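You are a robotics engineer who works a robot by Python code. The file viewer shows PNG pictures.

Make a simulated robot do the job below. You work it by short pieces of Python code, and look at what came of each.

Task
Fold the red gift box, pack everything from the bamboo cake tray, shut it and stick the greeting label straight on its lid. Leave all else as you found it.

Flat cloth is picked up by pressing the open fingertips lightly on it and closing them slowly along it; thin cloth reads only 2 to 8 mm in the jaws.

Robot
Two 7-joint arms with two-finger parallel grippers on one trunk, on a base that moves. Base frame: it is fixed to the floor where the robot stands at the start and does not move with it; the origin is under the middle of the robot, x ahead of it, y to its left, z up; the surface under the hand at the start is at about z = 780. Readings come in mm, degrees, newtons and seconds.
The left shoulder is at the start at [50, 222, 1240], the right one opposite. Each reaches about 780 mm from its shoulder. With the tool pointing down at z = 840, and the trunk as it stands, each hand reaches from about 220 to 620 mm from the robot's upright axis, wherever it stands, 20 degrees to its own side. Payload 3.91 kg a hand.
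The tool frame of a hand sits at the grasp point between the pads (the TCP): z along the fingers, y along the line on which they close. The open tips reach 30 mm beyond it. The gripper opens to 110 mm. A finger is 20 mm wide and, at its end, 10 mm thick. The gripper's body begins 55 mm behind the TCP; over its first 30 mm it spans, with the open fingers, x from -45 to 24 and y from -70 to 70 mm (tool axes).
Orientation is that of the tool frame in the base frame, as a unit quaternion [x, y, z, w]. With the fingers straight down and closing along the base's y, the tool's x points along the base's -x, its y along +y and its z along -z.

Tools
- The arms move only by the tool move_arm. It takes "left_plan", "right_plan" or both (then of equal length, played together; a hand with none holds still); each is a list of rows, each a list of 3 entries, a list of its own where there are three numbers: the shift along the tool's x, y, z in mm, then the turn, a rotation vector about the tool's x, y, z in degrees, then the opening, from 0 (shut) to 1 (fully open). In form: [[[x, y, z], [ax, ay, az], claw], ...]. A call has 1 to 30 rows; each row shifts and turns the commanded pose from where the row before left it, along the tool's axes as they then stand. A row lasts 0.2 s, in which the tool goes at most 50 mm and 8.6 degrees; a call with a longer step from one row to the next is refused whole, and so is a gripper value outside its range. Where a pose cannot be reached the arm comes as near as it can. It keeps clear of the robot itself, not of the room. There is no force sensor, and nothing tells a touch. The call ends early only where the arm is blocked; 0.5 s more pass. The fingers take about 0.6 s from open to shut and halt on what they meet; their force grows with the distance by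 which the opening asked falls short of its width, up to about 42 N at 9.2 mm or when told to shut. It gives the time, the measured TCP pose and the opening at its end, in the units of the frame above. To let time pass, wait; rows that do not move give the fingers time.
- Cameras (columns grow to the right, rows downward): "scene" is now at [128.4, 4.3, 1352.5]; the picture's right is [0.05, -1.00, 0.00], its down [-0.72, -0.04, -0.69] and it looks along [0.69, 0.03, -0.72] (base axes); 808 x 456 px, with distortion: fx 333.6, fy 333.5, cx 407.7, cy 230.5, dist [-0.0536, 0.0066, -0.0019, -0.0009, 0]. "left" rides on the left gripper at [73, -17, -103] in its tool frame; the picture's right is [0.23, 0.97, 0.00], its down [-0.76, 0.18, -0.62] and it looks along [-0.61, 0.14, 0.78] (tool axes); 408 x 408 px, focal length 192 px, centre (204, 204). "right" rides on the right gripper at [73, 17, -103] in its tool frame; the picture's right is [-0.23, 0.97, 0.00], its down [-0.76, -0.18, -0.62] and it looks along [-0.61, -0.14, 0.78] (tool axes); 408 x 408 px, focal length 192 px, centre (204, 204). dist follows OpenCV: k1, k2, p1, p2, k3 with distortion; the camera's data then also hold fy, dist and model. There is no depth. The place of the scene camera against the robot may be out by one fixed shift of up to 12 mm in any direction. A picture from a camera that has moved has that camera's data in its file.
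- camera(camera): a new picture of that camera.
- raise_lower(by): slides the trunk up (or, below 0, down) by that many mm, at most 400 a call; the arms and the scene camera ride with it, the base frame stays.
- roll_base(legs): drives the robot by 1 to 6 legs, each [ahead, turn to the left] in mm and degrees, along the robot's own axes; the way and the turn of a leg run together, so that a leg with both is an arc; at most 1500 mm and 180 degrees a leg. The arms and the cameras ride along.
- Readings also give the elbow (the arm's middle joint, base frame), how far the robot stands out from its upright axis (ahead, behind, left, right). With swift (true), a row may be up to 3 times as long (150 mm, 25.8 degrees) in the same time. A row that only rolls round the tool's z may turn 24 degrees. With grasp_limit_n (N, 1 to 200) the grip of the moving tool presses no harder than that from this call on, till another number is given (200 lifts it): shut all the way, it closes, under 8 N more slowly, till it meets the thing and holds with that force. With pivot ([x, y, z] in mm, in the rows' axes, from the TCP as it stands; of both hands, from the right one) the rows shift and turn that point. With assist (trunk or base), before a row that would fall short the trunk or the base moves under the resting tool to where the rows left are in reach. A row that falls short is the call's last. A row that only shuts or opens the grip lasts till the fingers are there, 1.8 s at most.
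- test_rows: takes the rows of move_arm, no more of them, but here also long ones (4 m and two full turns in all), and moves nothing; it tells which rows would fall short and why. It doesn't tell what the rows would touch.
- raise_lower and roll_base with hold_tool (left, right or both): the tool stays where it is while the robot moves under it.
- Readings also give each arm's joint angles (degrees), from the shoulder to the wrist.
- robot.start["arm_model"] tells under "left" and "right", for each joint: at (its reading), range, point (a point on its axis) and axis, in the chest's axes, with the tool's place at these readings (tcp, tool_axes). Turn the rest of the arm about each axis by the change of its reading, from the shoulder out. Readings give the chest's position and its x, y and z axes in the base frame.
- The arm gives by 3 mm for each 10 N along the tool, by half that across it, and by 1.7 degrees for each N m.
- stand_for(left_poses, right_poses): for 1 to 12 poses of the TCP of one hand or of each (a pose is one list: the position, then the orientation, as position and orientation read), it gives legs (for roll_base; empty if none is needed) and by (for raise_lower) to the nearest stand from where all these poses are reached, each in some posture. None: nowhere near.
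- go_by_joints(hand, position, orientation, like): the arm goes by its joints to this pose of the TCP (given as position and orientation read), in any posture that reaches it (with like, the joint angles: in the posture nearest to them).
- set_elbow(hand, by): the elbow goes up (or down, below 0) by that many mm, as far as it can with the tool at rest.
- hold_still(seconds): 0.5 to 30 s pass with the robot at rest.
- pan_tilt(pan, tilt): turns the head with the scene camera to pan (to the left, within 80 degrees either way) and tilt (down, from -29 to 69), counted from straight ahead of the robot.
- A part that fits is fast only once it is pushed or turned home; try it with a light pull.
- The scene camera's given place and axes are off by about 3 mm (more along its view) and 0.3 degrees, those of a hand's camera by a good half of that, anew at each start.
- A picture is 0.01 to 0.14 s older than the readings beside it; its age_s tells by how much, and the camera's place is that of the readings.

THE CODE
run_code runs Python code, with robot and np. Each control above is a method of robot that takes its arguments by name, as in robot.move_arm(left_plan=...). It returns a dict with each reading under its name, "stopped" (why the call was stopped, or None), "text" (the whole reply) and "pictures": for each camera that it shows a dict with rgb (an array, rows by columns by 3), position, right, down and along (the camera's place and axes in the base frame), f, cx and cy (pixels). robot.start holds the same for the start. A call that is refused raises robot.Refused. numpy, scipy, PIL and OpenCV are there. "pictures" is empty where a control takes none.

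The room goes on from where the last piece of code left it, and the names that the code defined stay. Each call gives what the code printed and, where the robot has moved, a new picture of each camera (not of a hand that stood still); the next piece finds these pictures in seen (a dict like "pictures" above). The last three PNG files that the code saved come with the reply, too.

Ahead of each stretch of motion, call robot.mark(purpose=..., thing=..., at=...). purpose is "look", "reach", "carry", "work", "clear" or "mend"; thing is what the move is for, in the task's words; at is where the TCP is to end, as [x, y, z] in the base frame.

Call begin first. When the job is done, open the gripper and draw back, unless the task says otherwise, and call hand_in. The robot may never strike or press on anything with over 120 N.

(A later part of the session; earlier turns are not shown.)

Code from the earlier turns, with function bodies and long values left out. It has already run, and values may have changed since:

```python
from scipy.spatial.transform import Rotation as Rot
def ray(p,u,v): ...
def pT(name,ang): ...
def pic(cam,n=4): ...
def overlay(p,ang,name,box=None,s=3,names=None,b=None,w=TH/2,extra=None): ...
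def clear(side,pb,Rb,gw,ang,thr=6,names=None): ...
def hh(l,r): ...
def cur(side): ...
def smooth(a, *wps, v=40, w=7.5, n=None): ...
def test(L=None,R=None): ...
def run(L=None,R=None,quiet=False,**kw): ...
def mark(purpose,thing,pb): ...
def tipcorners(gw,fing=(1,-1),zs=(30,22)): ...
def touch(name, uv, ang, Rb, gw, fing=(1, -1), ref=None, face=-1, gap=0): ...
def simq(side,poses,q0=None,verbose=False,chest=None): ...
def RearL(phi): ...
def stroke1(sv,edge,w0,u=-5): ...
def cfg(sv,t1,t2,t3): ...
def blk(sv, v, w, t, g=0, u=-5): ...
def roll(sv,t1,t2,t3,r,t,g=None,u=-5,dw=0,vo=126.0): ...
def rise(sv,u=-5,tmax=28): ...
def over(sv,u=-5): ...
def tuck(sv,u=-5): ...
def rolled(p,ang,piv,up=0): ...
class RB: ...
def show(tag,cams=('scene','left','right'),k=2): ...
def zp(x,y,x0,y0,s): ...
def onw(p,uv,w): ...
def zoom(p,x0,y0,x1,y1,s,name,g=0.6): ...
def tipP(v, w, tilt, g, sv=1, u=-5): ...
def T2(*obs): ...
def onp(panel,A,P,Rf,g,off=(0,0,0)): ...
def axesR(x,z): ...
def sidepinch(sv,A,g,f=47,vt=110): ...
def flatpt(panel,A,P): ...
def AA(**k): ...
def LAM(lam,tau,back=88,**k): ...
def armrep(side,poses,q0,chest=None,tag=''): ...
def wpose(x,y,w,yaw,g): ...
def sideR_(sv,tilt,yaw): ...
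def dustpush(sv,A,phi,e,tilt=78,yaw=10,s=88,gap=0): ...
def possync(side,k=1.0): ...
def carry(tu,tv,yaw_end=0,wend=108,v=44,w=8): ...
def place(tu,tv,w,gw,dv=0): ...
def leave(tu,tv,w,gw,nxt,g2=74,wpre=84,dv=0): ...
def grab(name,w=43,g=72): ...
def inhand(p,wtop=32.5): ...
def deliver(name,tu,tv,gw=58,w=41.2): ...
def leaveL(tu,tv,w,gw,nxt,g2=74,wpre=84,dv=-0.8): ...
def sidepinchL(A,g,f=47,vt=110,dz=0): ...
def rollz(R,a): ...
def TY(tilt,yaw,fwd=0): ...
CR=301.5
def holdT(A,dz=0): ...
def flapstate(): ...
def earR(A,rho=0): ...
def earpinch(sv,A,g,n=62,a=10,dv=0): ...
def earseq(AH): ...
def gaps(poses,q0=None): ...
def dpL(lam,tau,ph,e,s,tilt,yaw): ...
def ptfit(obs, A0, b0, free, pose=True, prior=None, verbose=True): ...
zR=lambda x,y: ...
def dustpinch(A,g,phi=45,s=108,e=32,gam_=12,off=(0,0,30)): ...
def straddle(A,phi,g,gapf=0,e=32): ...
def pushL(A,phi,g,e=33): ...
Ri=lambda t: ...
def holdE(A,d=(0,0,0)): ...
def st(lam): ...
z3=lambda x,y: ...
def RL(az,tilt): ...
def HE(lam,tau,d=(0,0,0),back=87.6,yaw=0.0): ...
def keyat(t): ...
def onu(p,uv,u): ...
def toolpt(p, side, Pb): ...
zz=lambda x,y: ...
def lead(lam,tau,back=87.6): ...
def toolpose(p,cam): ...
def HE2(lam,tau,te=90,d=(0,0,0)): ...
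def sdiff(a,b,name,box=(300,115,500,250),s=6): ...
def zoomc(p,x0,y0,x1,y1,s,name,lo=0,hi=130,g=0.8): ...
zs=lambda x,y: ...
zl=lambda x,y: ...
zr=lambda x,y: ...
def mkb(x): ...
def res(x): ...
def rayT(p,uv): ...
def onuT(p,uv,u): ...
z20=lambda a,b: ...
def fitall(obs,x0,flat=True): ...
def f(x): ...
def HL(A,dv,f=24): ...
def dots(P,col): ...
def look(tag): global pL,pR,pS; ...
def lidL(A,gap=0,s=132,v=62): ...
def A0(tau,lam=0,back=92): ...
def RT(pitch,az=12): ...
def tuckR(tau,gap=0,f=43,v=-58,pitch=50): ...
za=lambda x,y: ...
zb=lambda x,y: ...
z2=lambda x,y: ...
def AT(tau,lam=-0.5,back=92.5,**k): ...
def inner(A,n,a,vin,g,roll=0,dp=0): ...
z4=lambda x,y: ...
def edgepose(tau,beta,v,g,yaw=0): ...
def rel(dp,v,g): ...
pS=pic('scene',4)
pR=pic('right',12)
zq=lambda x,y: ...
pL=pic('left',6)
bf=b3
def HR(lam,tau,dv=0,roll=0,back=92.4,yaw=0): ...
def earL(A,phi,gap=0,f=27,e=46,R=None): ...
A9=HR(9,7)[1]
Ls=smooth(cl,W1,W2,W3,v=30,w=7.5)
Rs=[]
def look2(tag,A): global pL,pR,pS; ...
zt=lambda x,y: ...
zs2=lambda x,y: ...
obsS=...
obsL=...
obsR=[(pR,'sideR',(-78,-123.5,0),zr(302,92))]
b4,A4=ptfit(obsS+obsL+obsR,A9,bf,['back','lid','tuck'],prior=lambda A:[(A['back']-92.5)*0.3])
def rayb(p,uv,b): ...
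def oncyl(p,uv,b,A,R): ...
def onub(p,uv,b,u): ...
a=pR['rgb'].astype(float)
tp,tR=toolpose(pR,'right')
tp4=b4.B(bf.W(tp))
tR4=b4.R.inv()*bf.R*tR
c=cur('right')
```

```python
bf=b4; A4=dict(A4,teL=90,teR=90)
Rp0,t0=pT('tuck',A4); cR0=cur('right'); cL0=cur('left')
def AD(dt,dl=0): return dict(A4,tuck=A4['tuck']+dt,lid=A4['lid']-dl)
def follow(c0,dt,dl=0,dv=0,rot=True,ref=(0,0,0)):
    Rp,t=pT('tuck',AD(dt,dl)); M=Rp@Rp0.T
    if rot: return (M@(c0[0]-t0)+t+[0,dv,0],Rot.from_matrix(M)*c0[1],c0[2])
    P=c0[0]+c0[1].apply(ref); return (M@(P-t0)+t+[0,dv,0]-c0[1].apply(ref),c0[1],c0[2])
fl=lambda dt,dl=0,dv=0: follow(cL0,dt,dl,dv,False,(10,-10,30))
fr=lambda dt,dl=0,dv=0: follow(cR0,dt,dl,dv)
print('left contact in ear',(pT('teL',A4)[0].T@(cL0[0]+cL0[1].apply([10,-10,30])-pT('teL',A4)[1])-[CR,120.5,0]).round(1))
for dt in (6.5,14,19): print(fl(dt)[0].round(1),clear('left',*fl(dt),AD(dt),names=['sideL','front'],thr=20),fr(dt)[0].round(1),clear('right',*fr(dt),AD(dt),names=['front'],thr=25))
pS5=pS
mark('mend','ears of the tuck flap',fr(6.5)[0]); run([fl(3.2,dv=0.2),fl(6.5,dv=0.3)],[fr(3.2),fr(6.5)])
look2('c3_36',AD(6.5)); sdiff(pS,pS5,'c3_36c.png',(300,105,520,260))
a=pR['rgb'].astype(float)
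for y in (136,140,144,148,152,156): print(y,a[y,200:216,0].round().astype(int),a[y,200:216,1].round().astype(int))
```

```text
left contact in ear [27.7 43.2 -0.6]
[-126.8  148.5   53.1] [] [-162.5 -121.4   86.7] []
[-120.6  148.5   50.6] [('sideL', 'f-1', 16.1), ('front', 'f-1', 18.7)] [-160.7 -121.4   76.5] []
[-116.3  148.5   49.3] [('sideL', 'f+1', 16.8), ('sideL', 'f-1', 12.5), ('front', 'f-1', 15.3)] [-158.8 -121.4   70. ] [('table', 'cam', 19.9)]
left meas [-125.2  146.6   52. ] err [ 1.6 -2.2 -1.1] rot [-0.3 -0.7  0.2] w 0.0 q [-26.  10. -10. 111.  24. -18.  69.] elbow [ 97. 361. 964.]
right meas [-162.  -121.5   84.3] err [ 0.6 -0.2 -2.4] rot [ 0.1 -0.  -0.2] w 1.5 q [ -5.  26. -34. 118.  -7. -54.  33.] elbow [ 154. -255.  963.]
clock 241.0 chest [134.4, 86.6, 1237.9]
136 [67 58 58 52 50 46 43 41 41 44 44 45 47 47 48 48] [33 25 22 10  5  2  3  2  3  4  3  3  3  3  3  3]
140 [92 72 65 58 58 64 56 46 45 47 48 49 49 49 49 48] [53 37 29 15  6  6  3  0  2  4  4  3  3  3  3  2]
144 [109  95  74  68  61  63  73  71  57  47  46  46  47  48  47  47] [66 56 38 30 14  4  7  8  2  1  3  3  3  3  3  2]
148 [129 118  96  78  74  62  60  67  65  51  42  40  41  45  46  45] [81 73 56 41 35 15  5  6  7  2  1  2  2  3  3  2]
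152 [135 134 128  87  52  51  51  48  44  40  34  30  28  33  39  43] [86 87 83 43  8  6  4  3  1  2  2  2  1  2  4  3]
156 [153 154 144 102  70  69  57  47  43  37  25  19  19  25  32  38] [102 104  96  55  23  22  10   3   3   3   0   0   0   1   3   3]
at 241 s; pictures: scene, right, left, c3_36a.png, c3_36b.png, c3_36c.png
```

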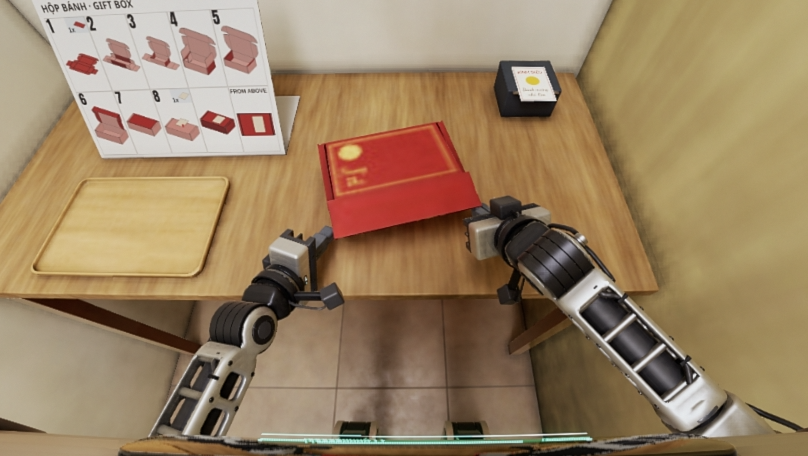

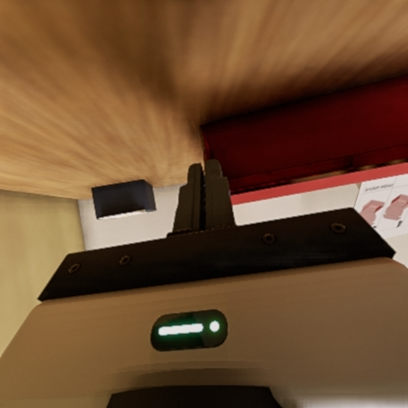

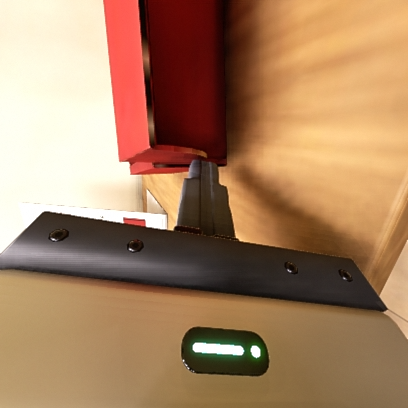

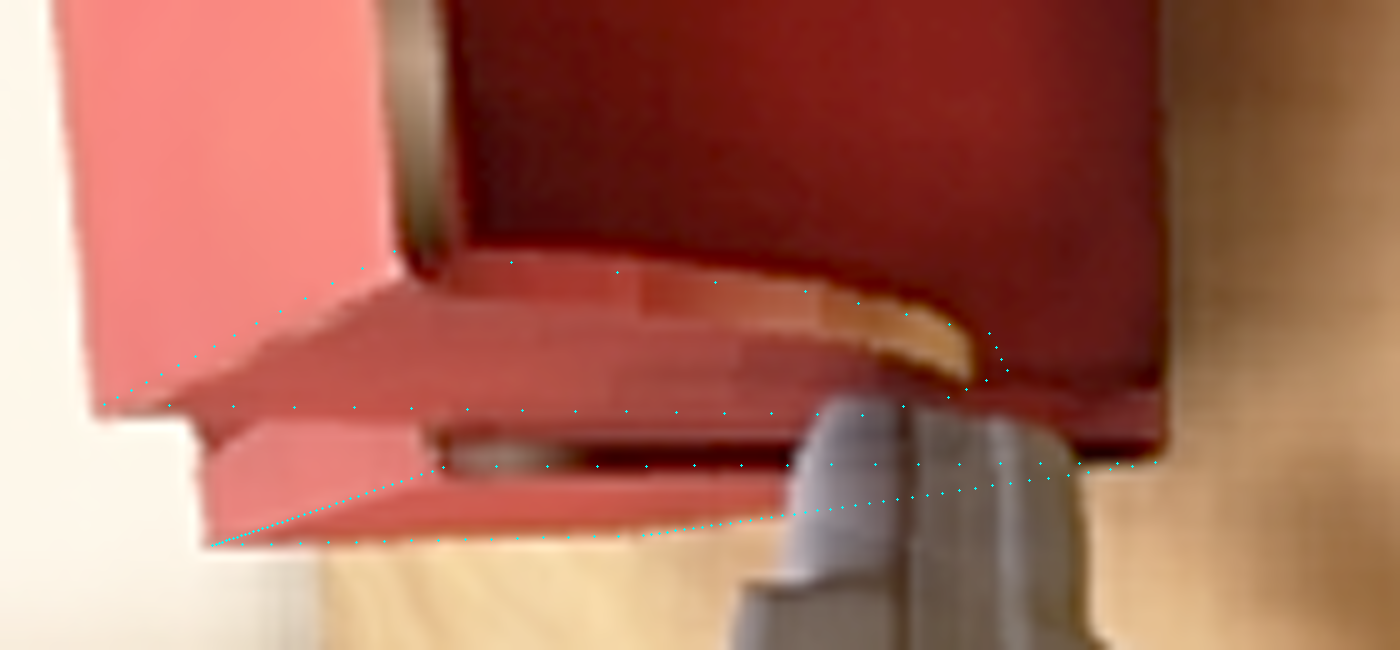

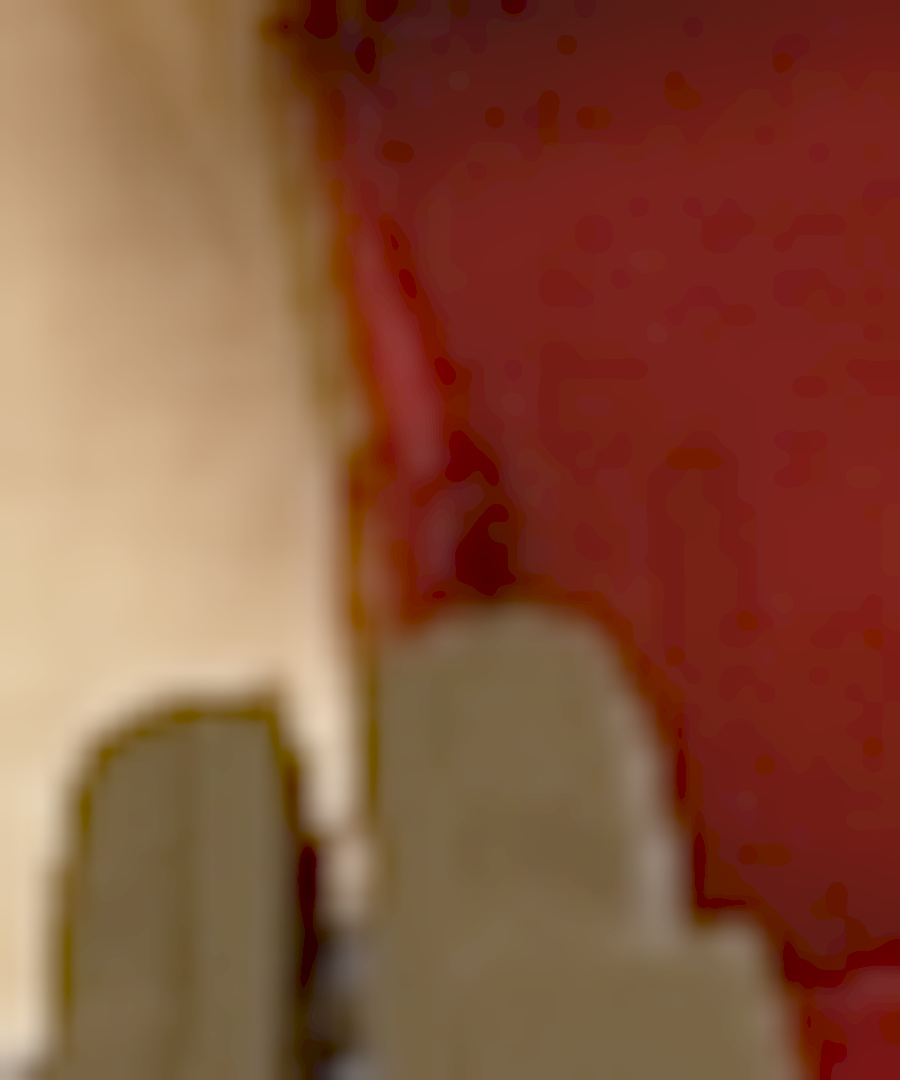

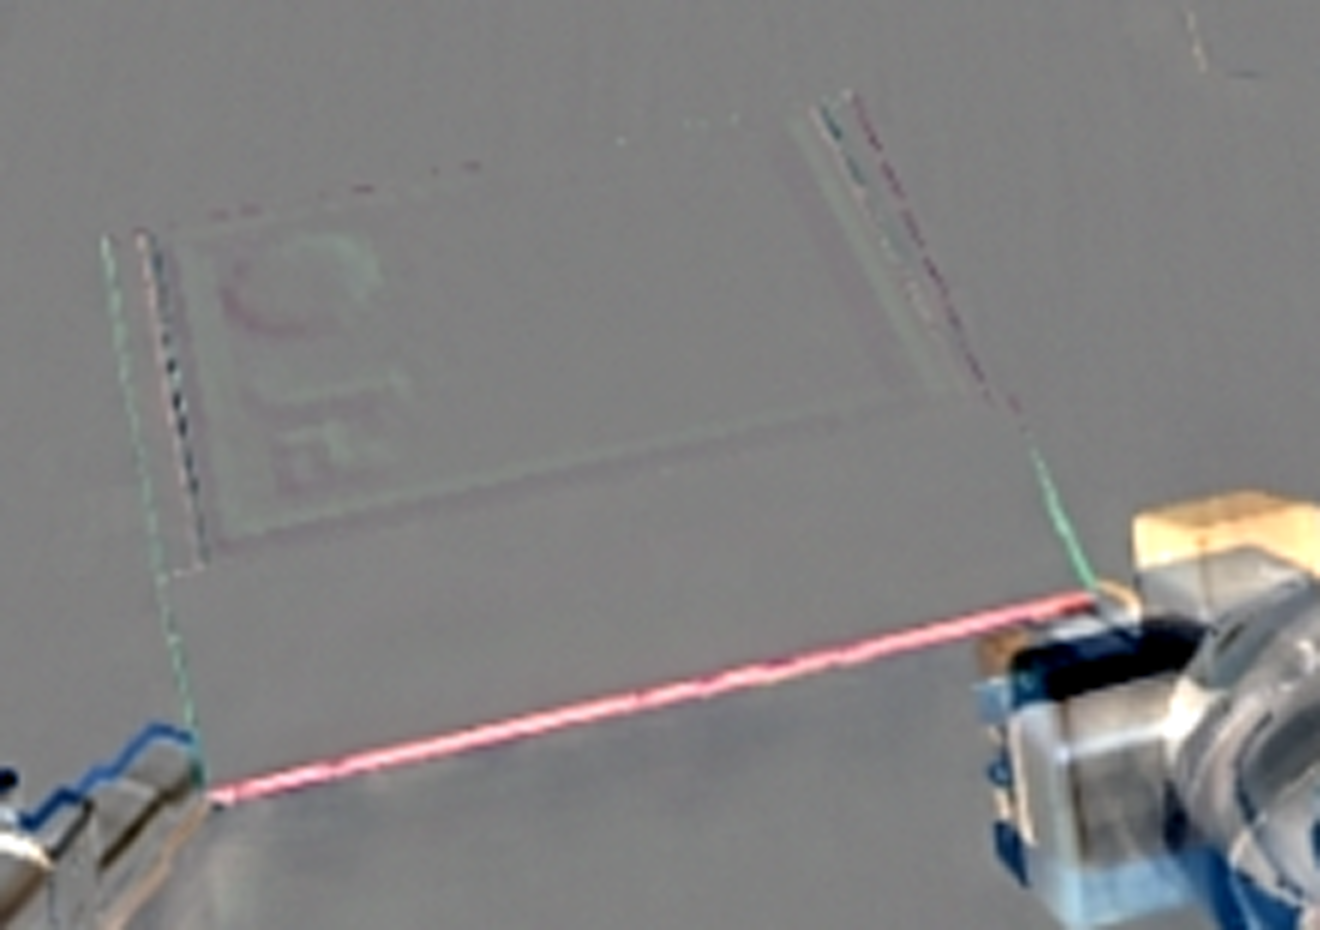

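```python
A=AD(6.5)
for xy in ((455,295),(455,250),(640,316),(640,258),(820,335),(820,283),(905,357),(905,303)): print(xy,oncyl(pL,zt(*xy),bf,A,65.5).round(1))
print('wall',[onub(pL,zt(*xy),bf,-78).round(1) for xy in ((500,443),(500,476),(750,443),(750,474),(1120,437),(1120,461))])
tp4,tR4=toolpose(pR,'right')
for xy in ((203.2,152),(203.1,156),(205.8,156)): print('ear',xy,oncyl(pR,xy,bf,A,62).round(1))
for nm,xy,u in (('wall in',(202.6,136),-78),('wall in',(203,140),-78),('wall in',(203.8,144),-78),('wall in',(204.7,148),-78),('corner',(208.1,144),-80.5),('corner',(208.8,148),-81)):
    P=onub(pR,xy,bf,u); print(nm,P.round(1),tR4.inv().apply(P-tp4).round(1))
```

```text
(455, 295) [ 65.4 123.4   2.8]
(455, 250) [ 65.4 121.4   2.9]
(640, 316) [ 64.3 123.7  12.3]
(640, 258) [ 64.3 121.   12.5]
(820, 335) [ 60.9 123.7  24.2]
(820, 283) [ 60.8 121.   24.4]
(905, 357) [ 57.2 124.1  31.9]
(905, 303) [ 57.1 121.1  32.1]
wall [array([-78. , 123.8,  65.1]), array([-78. , 126.4,  65.3]), array([-78. , 123.8,  43.2]), array([-78. , 126.4,  43.3]), array([-78. , 123.2,   5.2]), array([-78. , 125.5,   5.2])]
ear (203.2, 152) [  39.4 -123.7   47.8]
ear (203.1, 156) [  46.2 -123.7   41.3]
ear (205.8, 156) [  47.  -121.3   40.5]
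wall in [ -78.  -125.    13.6] [  1.2  -2.4 111.3]
wall in [ -78.  -125.4   18.1] [ -2.3  -2.8 108.4]
wall in [ -78.  -125.3   22.8] [ -5.9  -2.7 105.5]
wall in [ -78.  -125.1   27.4] [ -9.5  -2.5 102.5]
corner [ -80.5 -120.4   24.7] [ -5.8   2.2 102.3]
corner [ -81.  -120.4   29.4] [-9.1  2.3 99. ]
at 241 s; pictures: none, as the robot has not moved
```

```python
pS5=pS
mark('mend','ears of the tuck flap',fr(16)[0]); run([fl(7.5,dv=-0.6),fl(10,dv=-0.7),fl(13,dv=-0.7),fl(16,dv=-0.7)],[fr(7.5),fr(10),fr(13),fr(16)])
look2('c3_37',AD(16)); sdiff(pS,pS5,'c3_37c.png',(300,105,520,260))
```

```text
left meas [-117.1  144.2   49.6] err [ 1.8 -3.5 -0.4] rot [-0.2 -0.6  0.3] w 0.0 q [-25.  10. -10. 109.  24. -18.  69.] elbow [104. 360. 963.]
right meas [-160.4 -123.3   72.8] err [-0.4 -1.9 -1.1] rot [-0.1 -0.1 -0.1] w 1.5 q [-10.  23. -32. 113. -18. -38.  37.] elbow [ 127. -244.  961.]
clock 242.2 chest [134.5, 86.5, 1237.9]
at 242 s; pictures: scene, right, left, c3_37a.png, c3_37b.png, c3_37c.png
```

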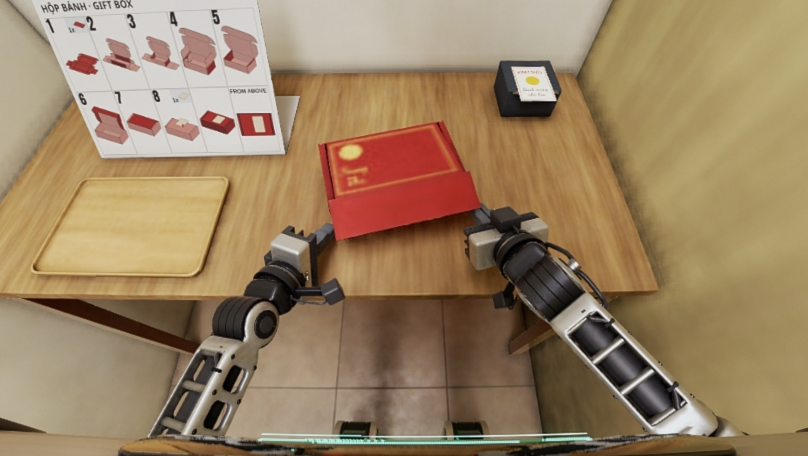

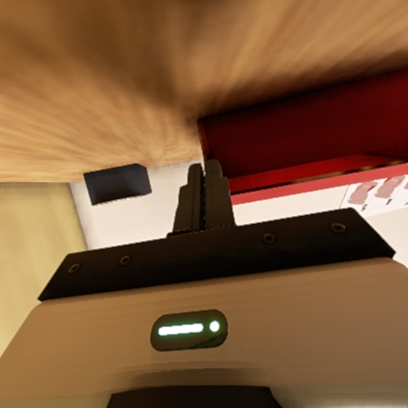

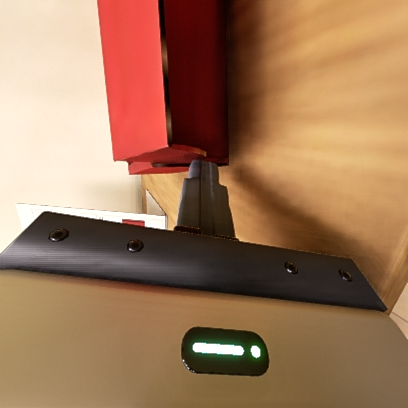

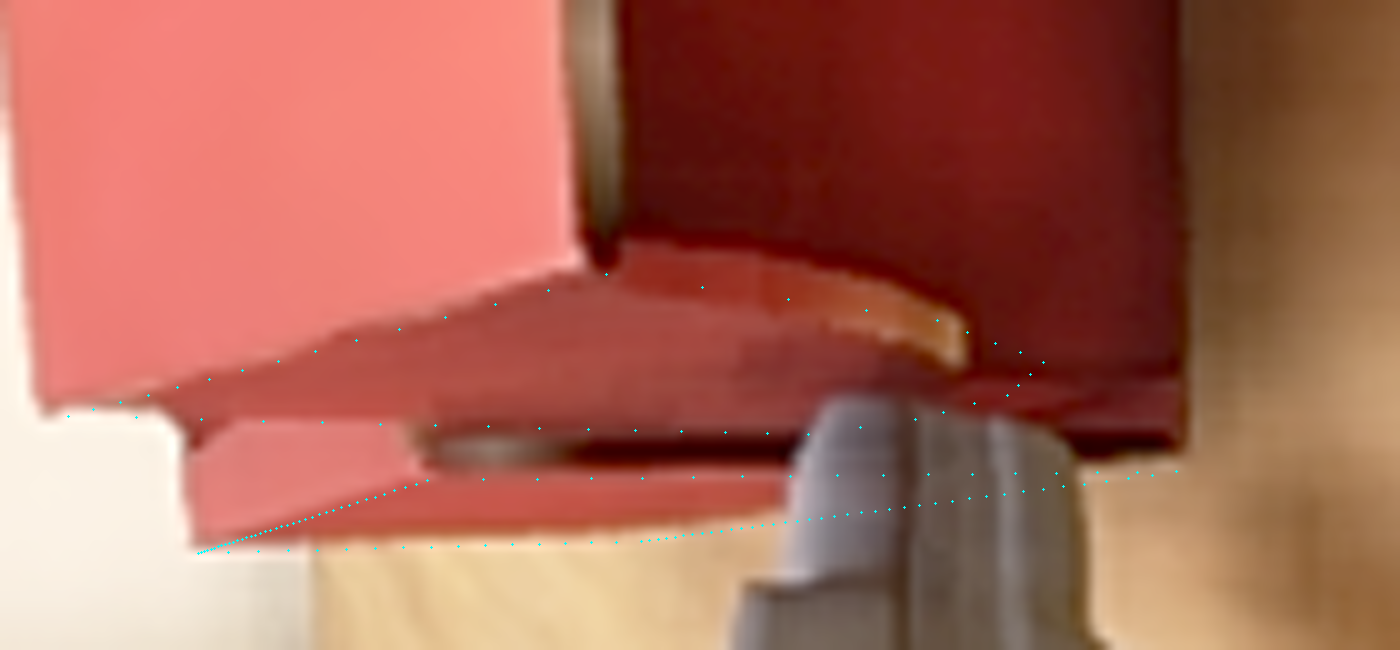

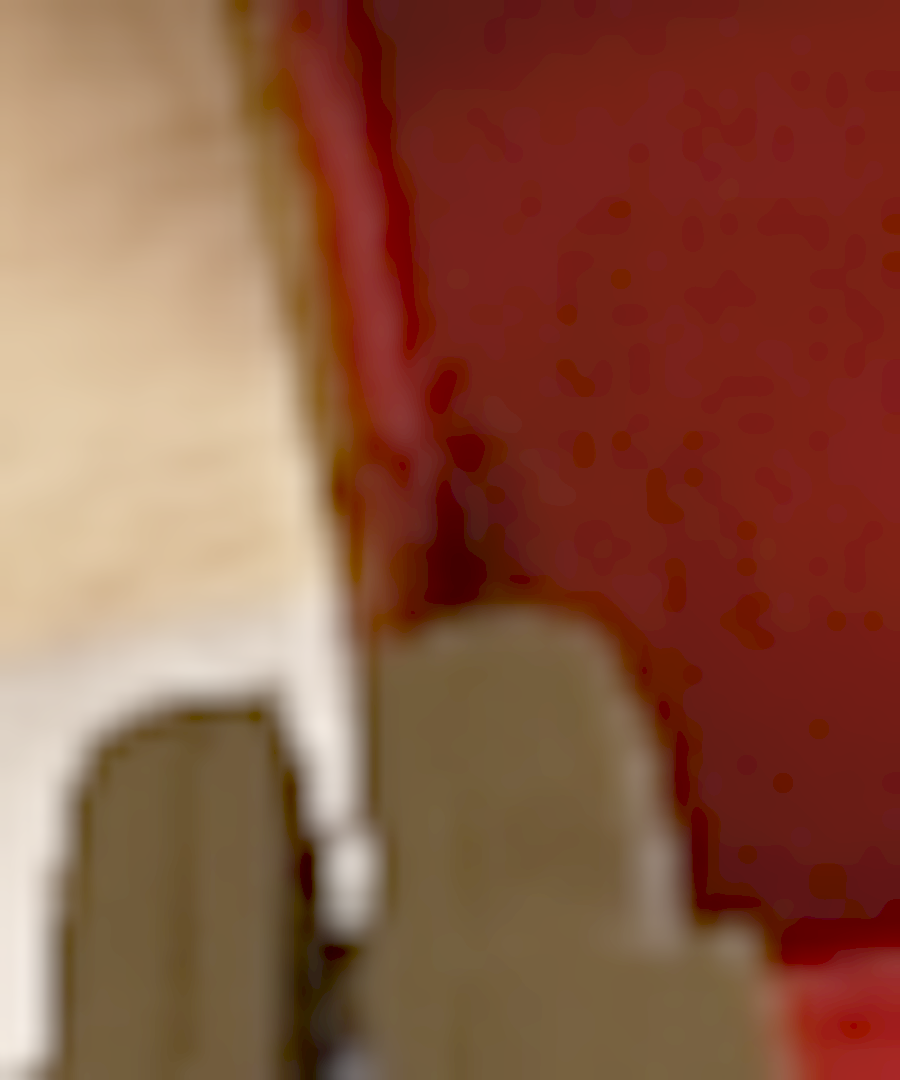

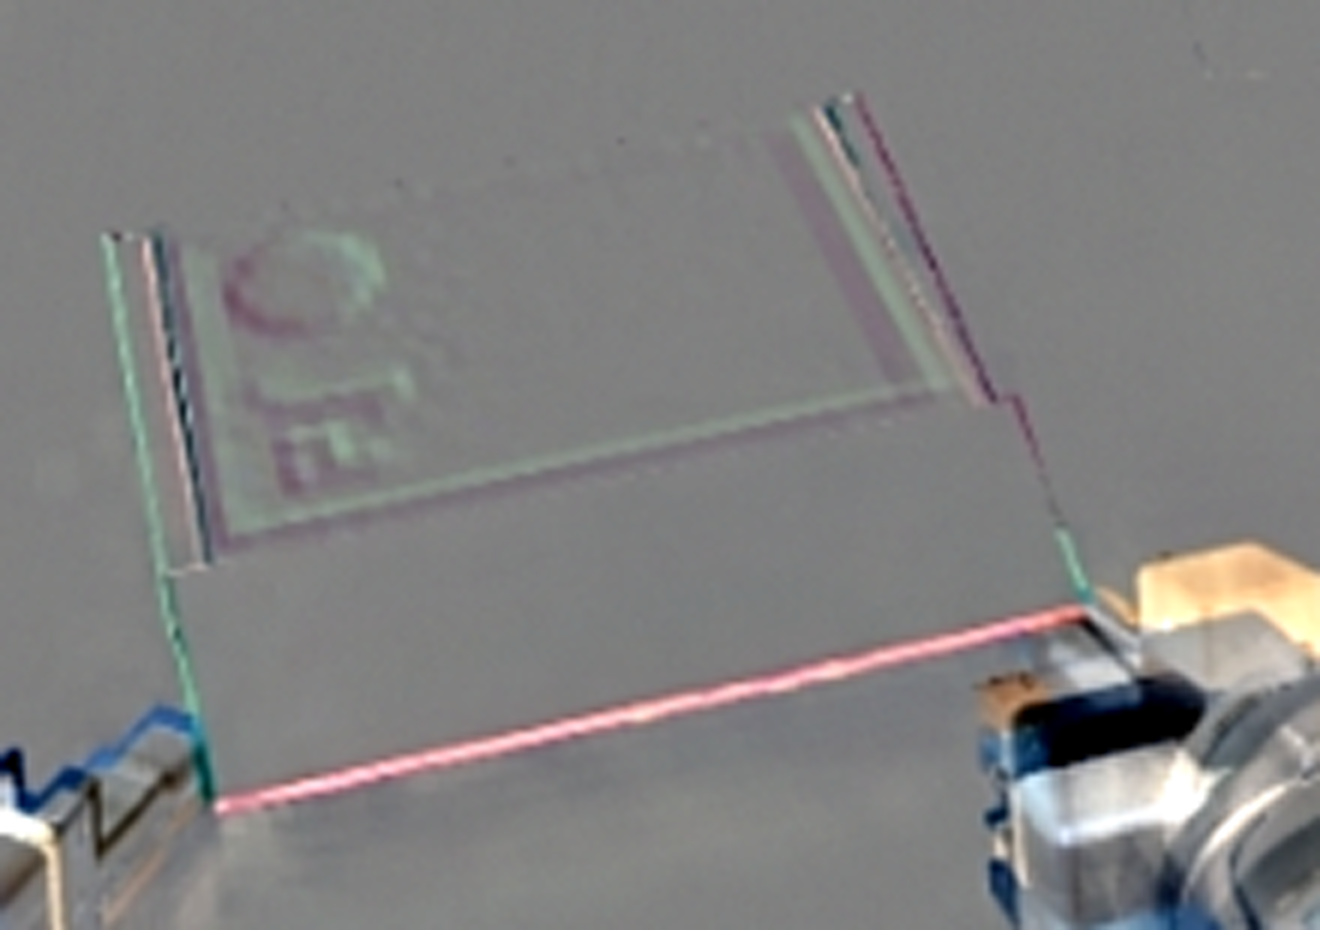

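```python
A19=AD(19.5,0.3)
RP=RL(45,52)
def lidL(A,gap=0,s=130,v=55): return touch('lid',(145+s,v),A,RP,0,gap=gap)
c=cur('left'); W1=(c[0]+[-5,10,8],c[1],0)
W2=(np.array([-114,158,122.]),c[1]*Rot.from_rotvec((c[1].inv()*RP).as_rotvec()*0.45),0)
W3=lidL(A19,gap=19); W3=(W3[0]+[-4,14,0],W3[1],0)
Ls=[(c[0]+[1,1,0],c[1],0)]+smooth(c,W1,W2,W3,v=28,w=7)+[lidL(A19,gap=7),lidL(A19,gap=1)]
Rs=[fr(18,0.15),fr(19.5,0.3)]
for p in Ls: print(p[0].round(),clear('left',*p,A19,thr=9))
print(clear('right',*Rs[-1],A19,names=['front'],thr=25),hh(Ls[-1],Rs[-1]),lead(180-A19['back']-A19['lid'],A19['tuck'],94))
simq('left',Ls)
if 'every row' in test(Ls,Rs):
    mark('reach','lid of the gift box',Ls[-1][0]); run(Ls,Rs)
pL=pic('left',8); pS=pic('scene',6); pR=pic('right',8)
overlay(pS,A19,'c3_38c.png',(300,105,520,260),6,names=['lid','tuck','spineL','spineR'],w=0);
overlay(dict(pR,rgb=(255*(pR['rgb']/255)**0.5).astype('uint8')),A19,'c3_38b.png',(170,90,330,225),8,names=['front','tuck','sideR'],w=1.25);
```

```text
[-118.  149.   50.] [('teL', 'f+1', 3.4), ('teL', 'f-1', 1.0)]
[-124.  158.   65.] []
[-121.  158.   89.] []
[-117.  158.  113.] []
[-112.  157.  125.] []
[-103.  148.  132.] []
[-92. 131. 137.] []
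[-77. 108. 141.] []
[-61.  81. 142.] []
[-59.  67. 130.] [('lid', 'f+1', 7.0)]
[-60.  67. 124.] [('lid', 'f+1', 1.0), ('lid', 'f-1', 8.1)]
[('table', 'cam', 20.0)] (114.8, 'cam', 'body2') (1.7305399522092346, array([ -66.63555085, -120.5       ,   37.7997148 ]))
left wallgap  maxerr 0.1 qmin [-27.   5. -18. 110.  14. -82.  69.] qmax [  8.  13.  -6. 127.  25. -19.  81.] end [  7.   5. -18. 110.  14. -78.  81.]
test 11 rows: every row is in reach
left meas [-57.7  65.6 125.2] err [ 2.6 -1.7  1.1] rot [-0.3 -0.8  0.2] w 0.0 q [  7.   4. -17. 110.  13. -78.  80.] elbow [258. 312. 946.]
right meas [-159.4 -121.3   69.9] err [-0.8  0.1 -0.6] rot [-0.1  0.2 -0.3] w 1.5 q [-12.  21. -30. 111. -22. -33.  39.] elbow [ 119. -235.  959.]
clock 244.8 chest [135.1, 87.7, 1236.2]
at 245 s; pictures: scene, right, left, c3_38c.png, c3_38b.png
```

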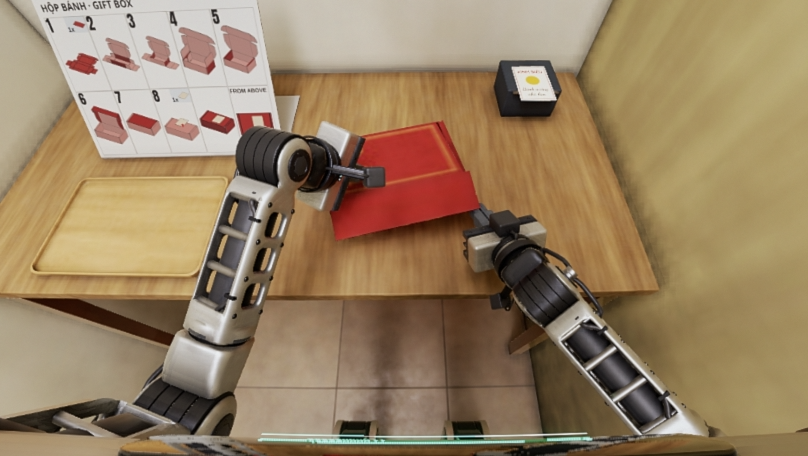

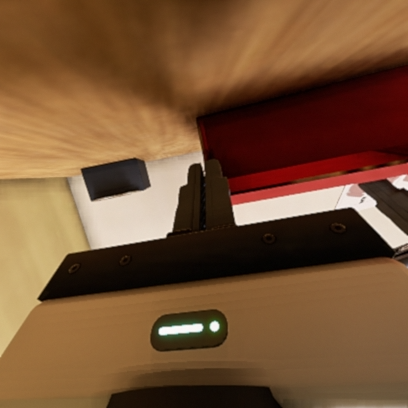

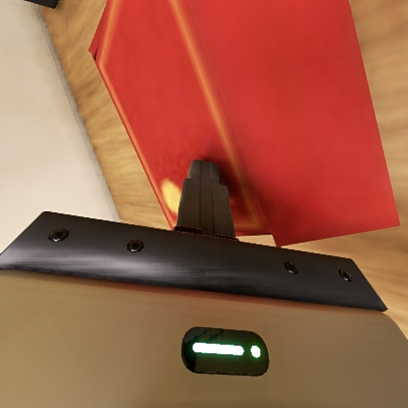

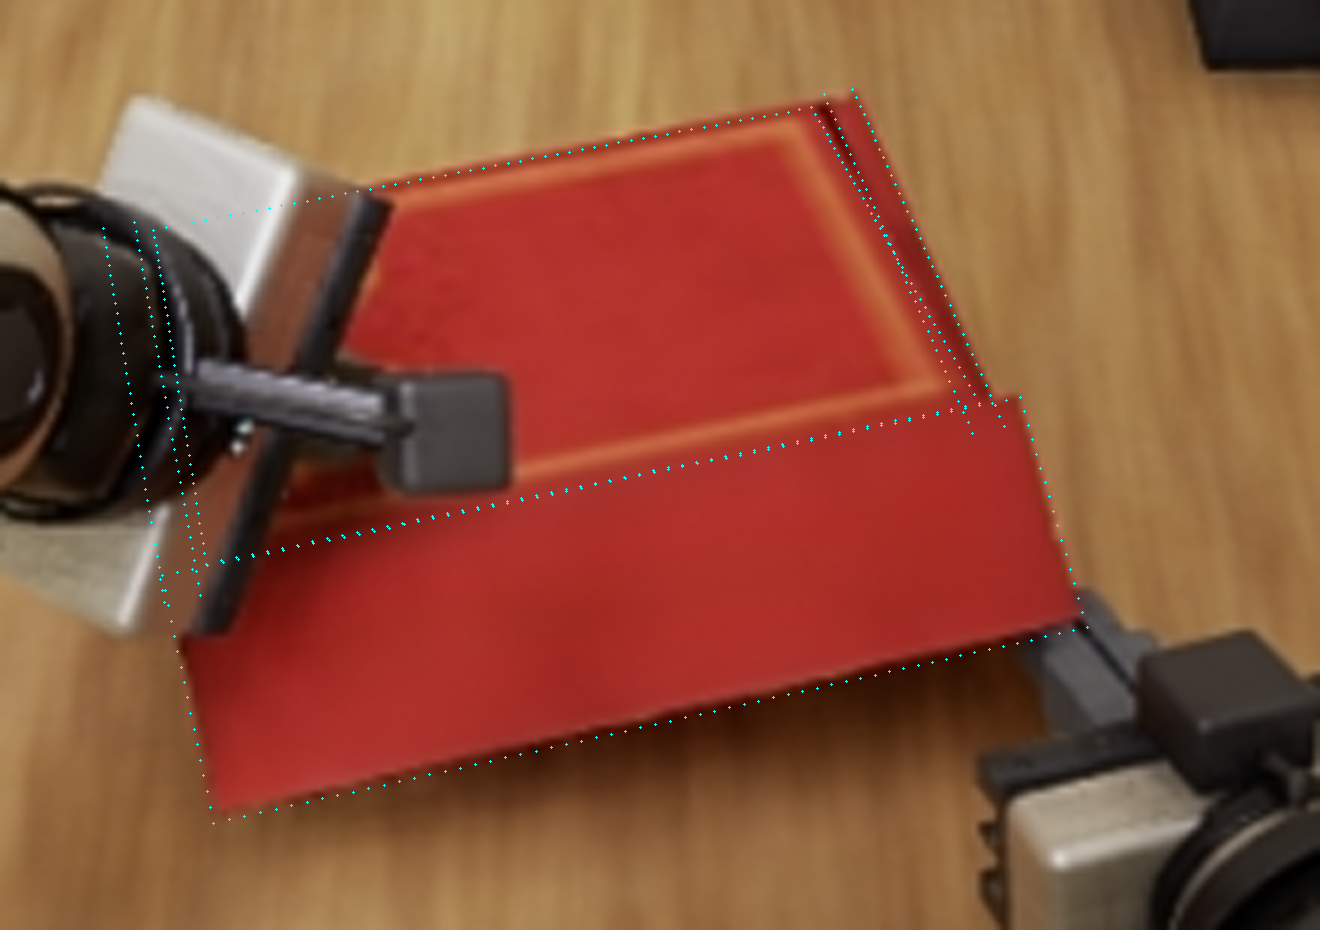

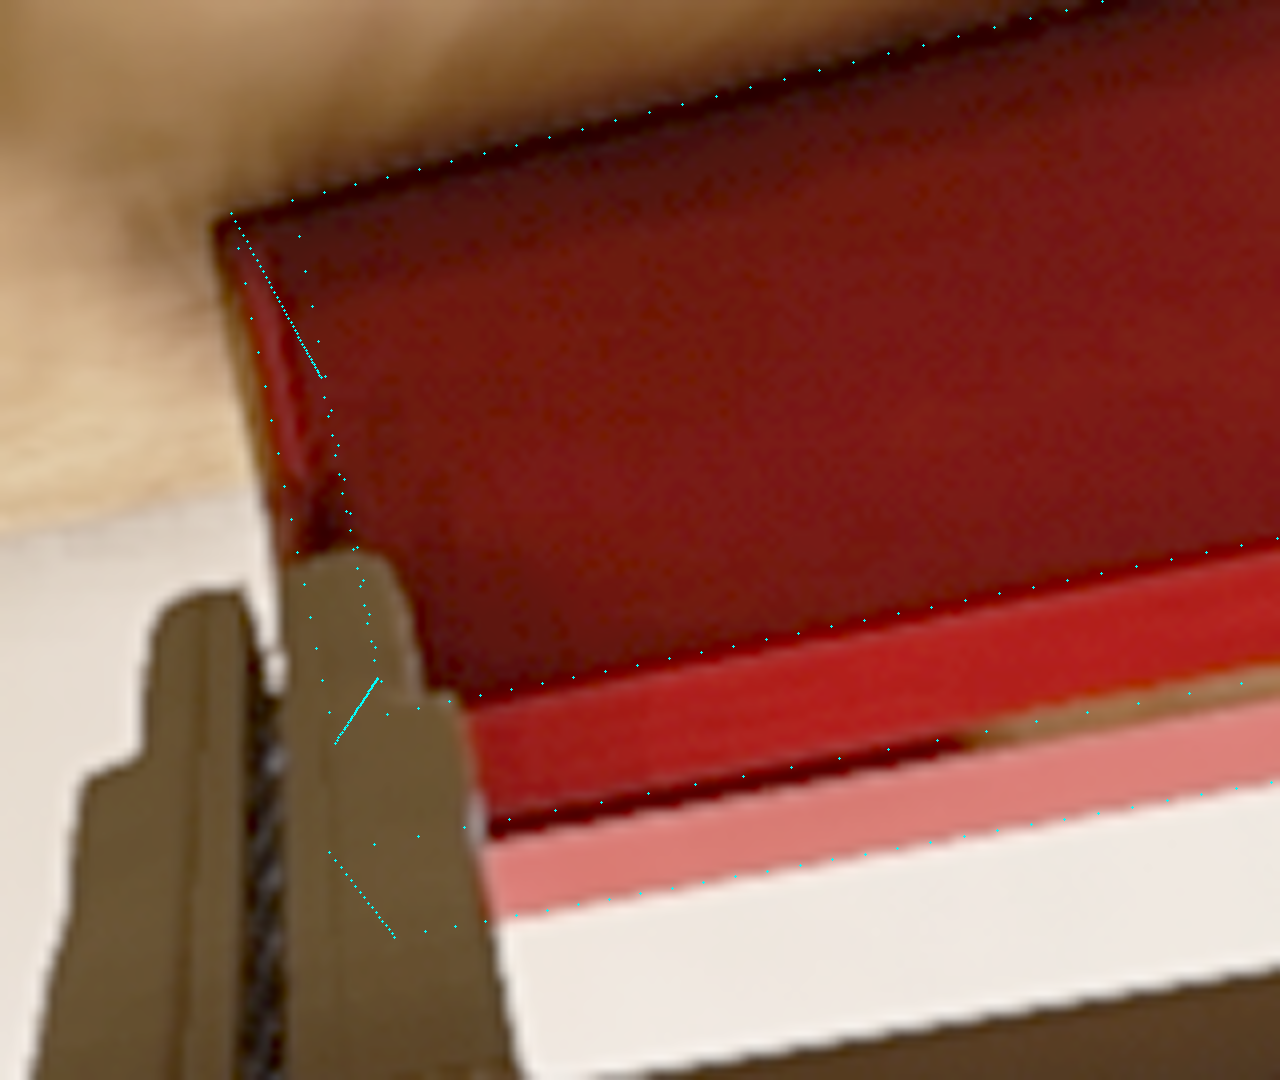

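```python
c=cur('right'); cre=flatpt('tuck',A19,[CR,0,1.25])
Rs=[(c[0]+[0,0,-0.5],c[1],14),(c[0]+[-2,0,-2],c[1],16),(c[0]+[-16,0,-1],c[1],16),(c[0]+[-32,3,2],c[1],16),(c[0]+[-44,9,5],c[1],12)]
for p in Rs:
    T=p[0]+p[1].apply(tipcorners(p[2])); print(p[0].round(),'r',np.linalg.norm((T-cre)[:,[0,2]],axis=1).min().round(1),clear('right',*p,A19,thr=22,names=['tuck']))
simq('right',Rs)
if 'every row' in test(None,Rs):
    mark('clear','right ear of the tuck flap',Rs[-1][0]); run(None,Rs)
pS=pic('scene',6); pR=pic('right',8)
overlay(pS,A19,'c3_39c.png',(300,105,520,260),6,names=['lid','tuck','spineL','spineR'],w=0);
overlay(dict(pR,rgb=(255*(pR['rgb']/255)**0.5).astype('uint8')),A19,'c3_39b.png',(150,80,408,225),5,names=['front','tuck','sideR'],w=1.25);
```

```text
[-159. -121.   70.] r 53.0 [('tuck', 'f+1', -2.2), ('tuck', 'F+1', 7.3), ('tuck', 'f-1', 6.5), ('tuck', 'F-1', 10.3), ('table', 'cam', 19.5)]
[-161. -121.   69.] r 55.5 [('tuck', 'f+1', 0.1), ('tuck', 'F+1', 8.5), ('tuck', 'f-1', 7.6), ('tuck', 'F-1', 11.9), ('table', 'cam', 18.0)]
[-175. -121.   70.] r 66.9 [('tuck', 'f+1', 5.5), ('tuck', 'f-1', 9.7), ('table', 'cam', 19.0)]
[-191. -118.   73.] r 80.2 [('tuck', 'f+1', 12.7), ('tuck', 'f-1', 13.8), ('table', 'cam', 22.0)]
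[-203. -112.   76.] r 90.7 []
right wallgap [78, 78, 74, 73, 75] maxerr 0.0 qmin [-21.  21. -30. 111. -27. -32.  39.] qmax [-12.  22. -29. 118. -22. -31.  40.] end [-21.  22. -29. 118. -27. -31.  40.]
test 5 rows: every row is in reach
left meas [-57.7  65.6 125.1] err [ 2.6 -1.7  1. ] rot [-0.3 -0.8  0.2] w 0.0 q [  7.   4. -17. 110.  13. -78.  80.] elbow [260. 312. 942.]
right meas [-203.8 -112.7   73.7] err [-1.2 -0.4 -1.8] rot [-0.1 -0.  -0.1] w 11.4 q [-21.  21. -28. 117. -28. -31.  40.] elbow [  75. -229.  968.]
clock 246.5 chest [135.2, 87.7, 1236.2]
at 246 s; pictures: scene, right, c3_39c.png, c3_39b.png
```

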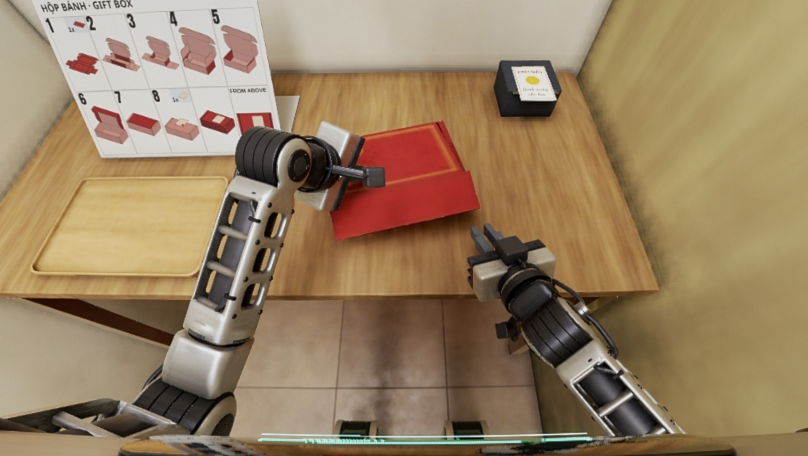

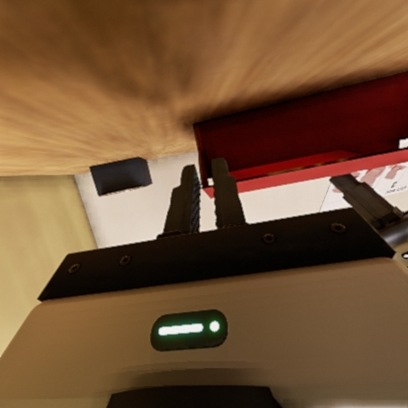

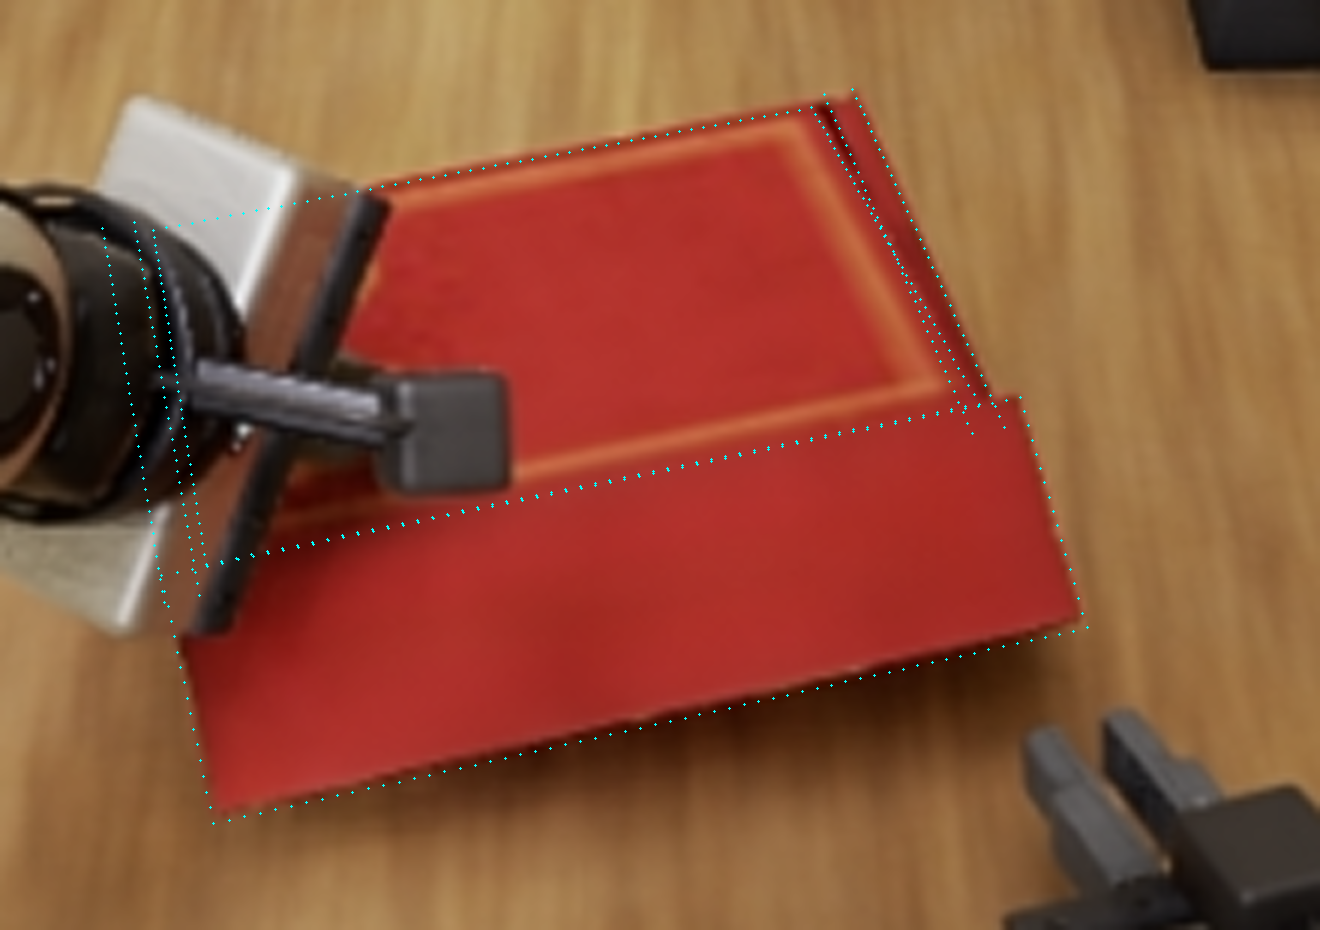

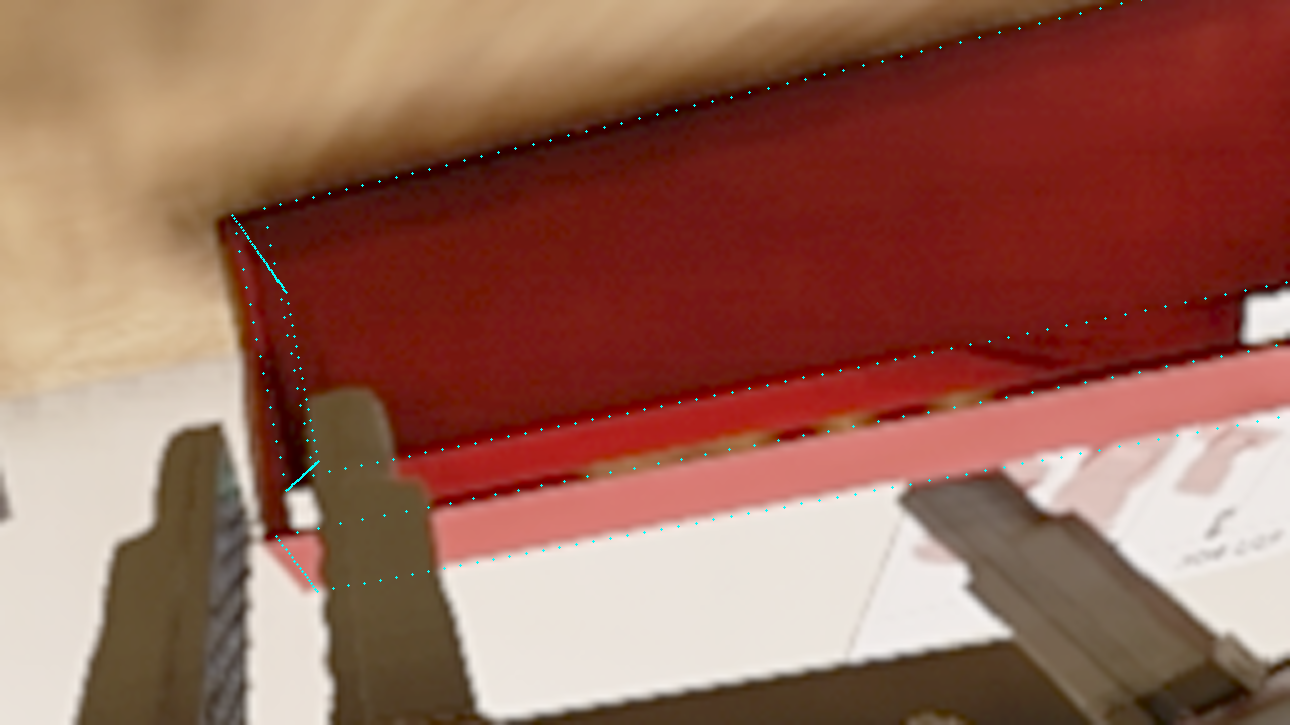

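```python
def A0(tau,lam=-0.5,back=94): return LAM(lam,tau,back,dustL=88,teL=90,teR=90,front=88)
Lp=lidL(A0(30),gap=-4.0); print(Lp[0].round(1))
def tuckR(tau,gap=0,f=44,v=-35,pitch=46,az=12,back=94): return touch('tuck',(CR+f,v),A0(tau,back=back),RT(pitch,az),0,gap=gap)
for v,pitch,az in ((-35,46,12),(-25,46,12),(-25,42,20),(-15,42,25),(-10,40,25)):
    ps=[tuckR(28,12,v=v,pitch=pitch,az=az)]+[tuckR(t,v=v,pitch=pitch,az=az) for t in (35,50,70,90)]
    print(v,pitch,az,[hh(Lp,p)[0] for p in ps],clear('right',*ps[-1],A0(90),thr=30,names=['lid']),clear('right',*ps[1],A0(35),thr=10,names=['tuck'])); simq('right',ps)
```

```text
[-65.6  62.3  95.1]
-35 46 12 [6.0, 9.7, 19.8, 21.8, 24.6] [('lid', 'f-1', 29.8), ('lid', 'F-1', 29.0), ('table', 'f+1', 9.7), ('table', 'f-1', 9.7)] [('tuck', 'f+1', 1.5), ('tuck', 'f-1', 0.3)]
right wallgap [102, 105, 104, 110, 116] maxerr 0.0 qmin [  5.  15. -44.  99.  -1. -63.  23.] qmax [  9.  17. -44. 113.   0. -53.  24.] end [  9.  15. -44.  99.   0. -53.  23.]
-25 46 12 [-0.6, 2.9, 13.8, 15.6, 19.7] [('lid', 'f-1', 29.8), ('lid', 'F-1', 29.0), ('table', 'f+1', 9.7), ('table', 'f-1', 9.7)] [('tuck', 'f+1', 1.5), ('tuck', 'f-1', 0.1)]
right wallgap [111, 114, 113, 118, 125] maxerr 0.0 qmin [  5.  13. -45.  98.  -2. -64.  23.] qmax [  8.  16. -44. 112.  -1. -54.  24.] end [  8.  13. -45.  98.  -1. -54.  23.]
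-25 42 20 [8.3, 14.6, 25.1, 32.7, 29.4] [('table', 'f+1', 8.7), ('table', 'F+1', 28.8), ('table', 'f-1', 8.7), ('table', 'F-1', 28.8), ('table', 'cam', 20.6)] [('tuck', 'f+1', 2.4), ('tuck', 'f-1', 0.6)]
right wallgap [74, 79, 80, 85, 92] maxerr 0.0 qmin [  8.  20. -49.  98.   5. -55.  20.] qmax [ 11.  23. -48. 113.   6. -44.  22.] end [ 11.  20. -49.  98.   6. -44.  20.]
-15 42 25 [6.5, 13.3, 24.3, 33.1, 28.9] [('lid', 'F-1', 29.2), ('table', 'f+1', 8.7), ('table', 'F+1', 28.8), ('table', 'f-1', 8.7), ('table', 'F-1', 28.8), ('table', 'cam', 20.6)] [('tuck', 'f+1', 2.6), ('tuck', 'f-1', 0.5)]
right wallgap [66, 71, 73, 76, 83] maxerr 0.0 qmin [ 11.  21. -52.  97.  10. -53.  17.] qmax [ 14.  25. -51. 112.  12. -42.  19.] end [ 14.  21. -52.  97.  12. -42.  17.]
-10 40 25 [8.1, 15.3, 24.8, 35.6, 30.7] [('table', 'f+1', 8.3), ('table', 'F+1', 27.5), ('table', 'f-1', 8.3), ('table', 'F-1', 27.5), ('table', 'cam', 14.9)] [('tuck', 'f+1', 2.7), ('tuck', 'f-1', 0.3)]
right wallgap [66, 72, 74, 78, 84] maxerr 0.0 qmin [ 10.  21. -53.  97.   8. -50.  18.] qmax [ 14.  25. -51. 112.  10. -40.  20.] end [ 14.  21. -53.  97.  10. -40.  18.]
at 246 s; pictures: none, as the robot has not moved
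```

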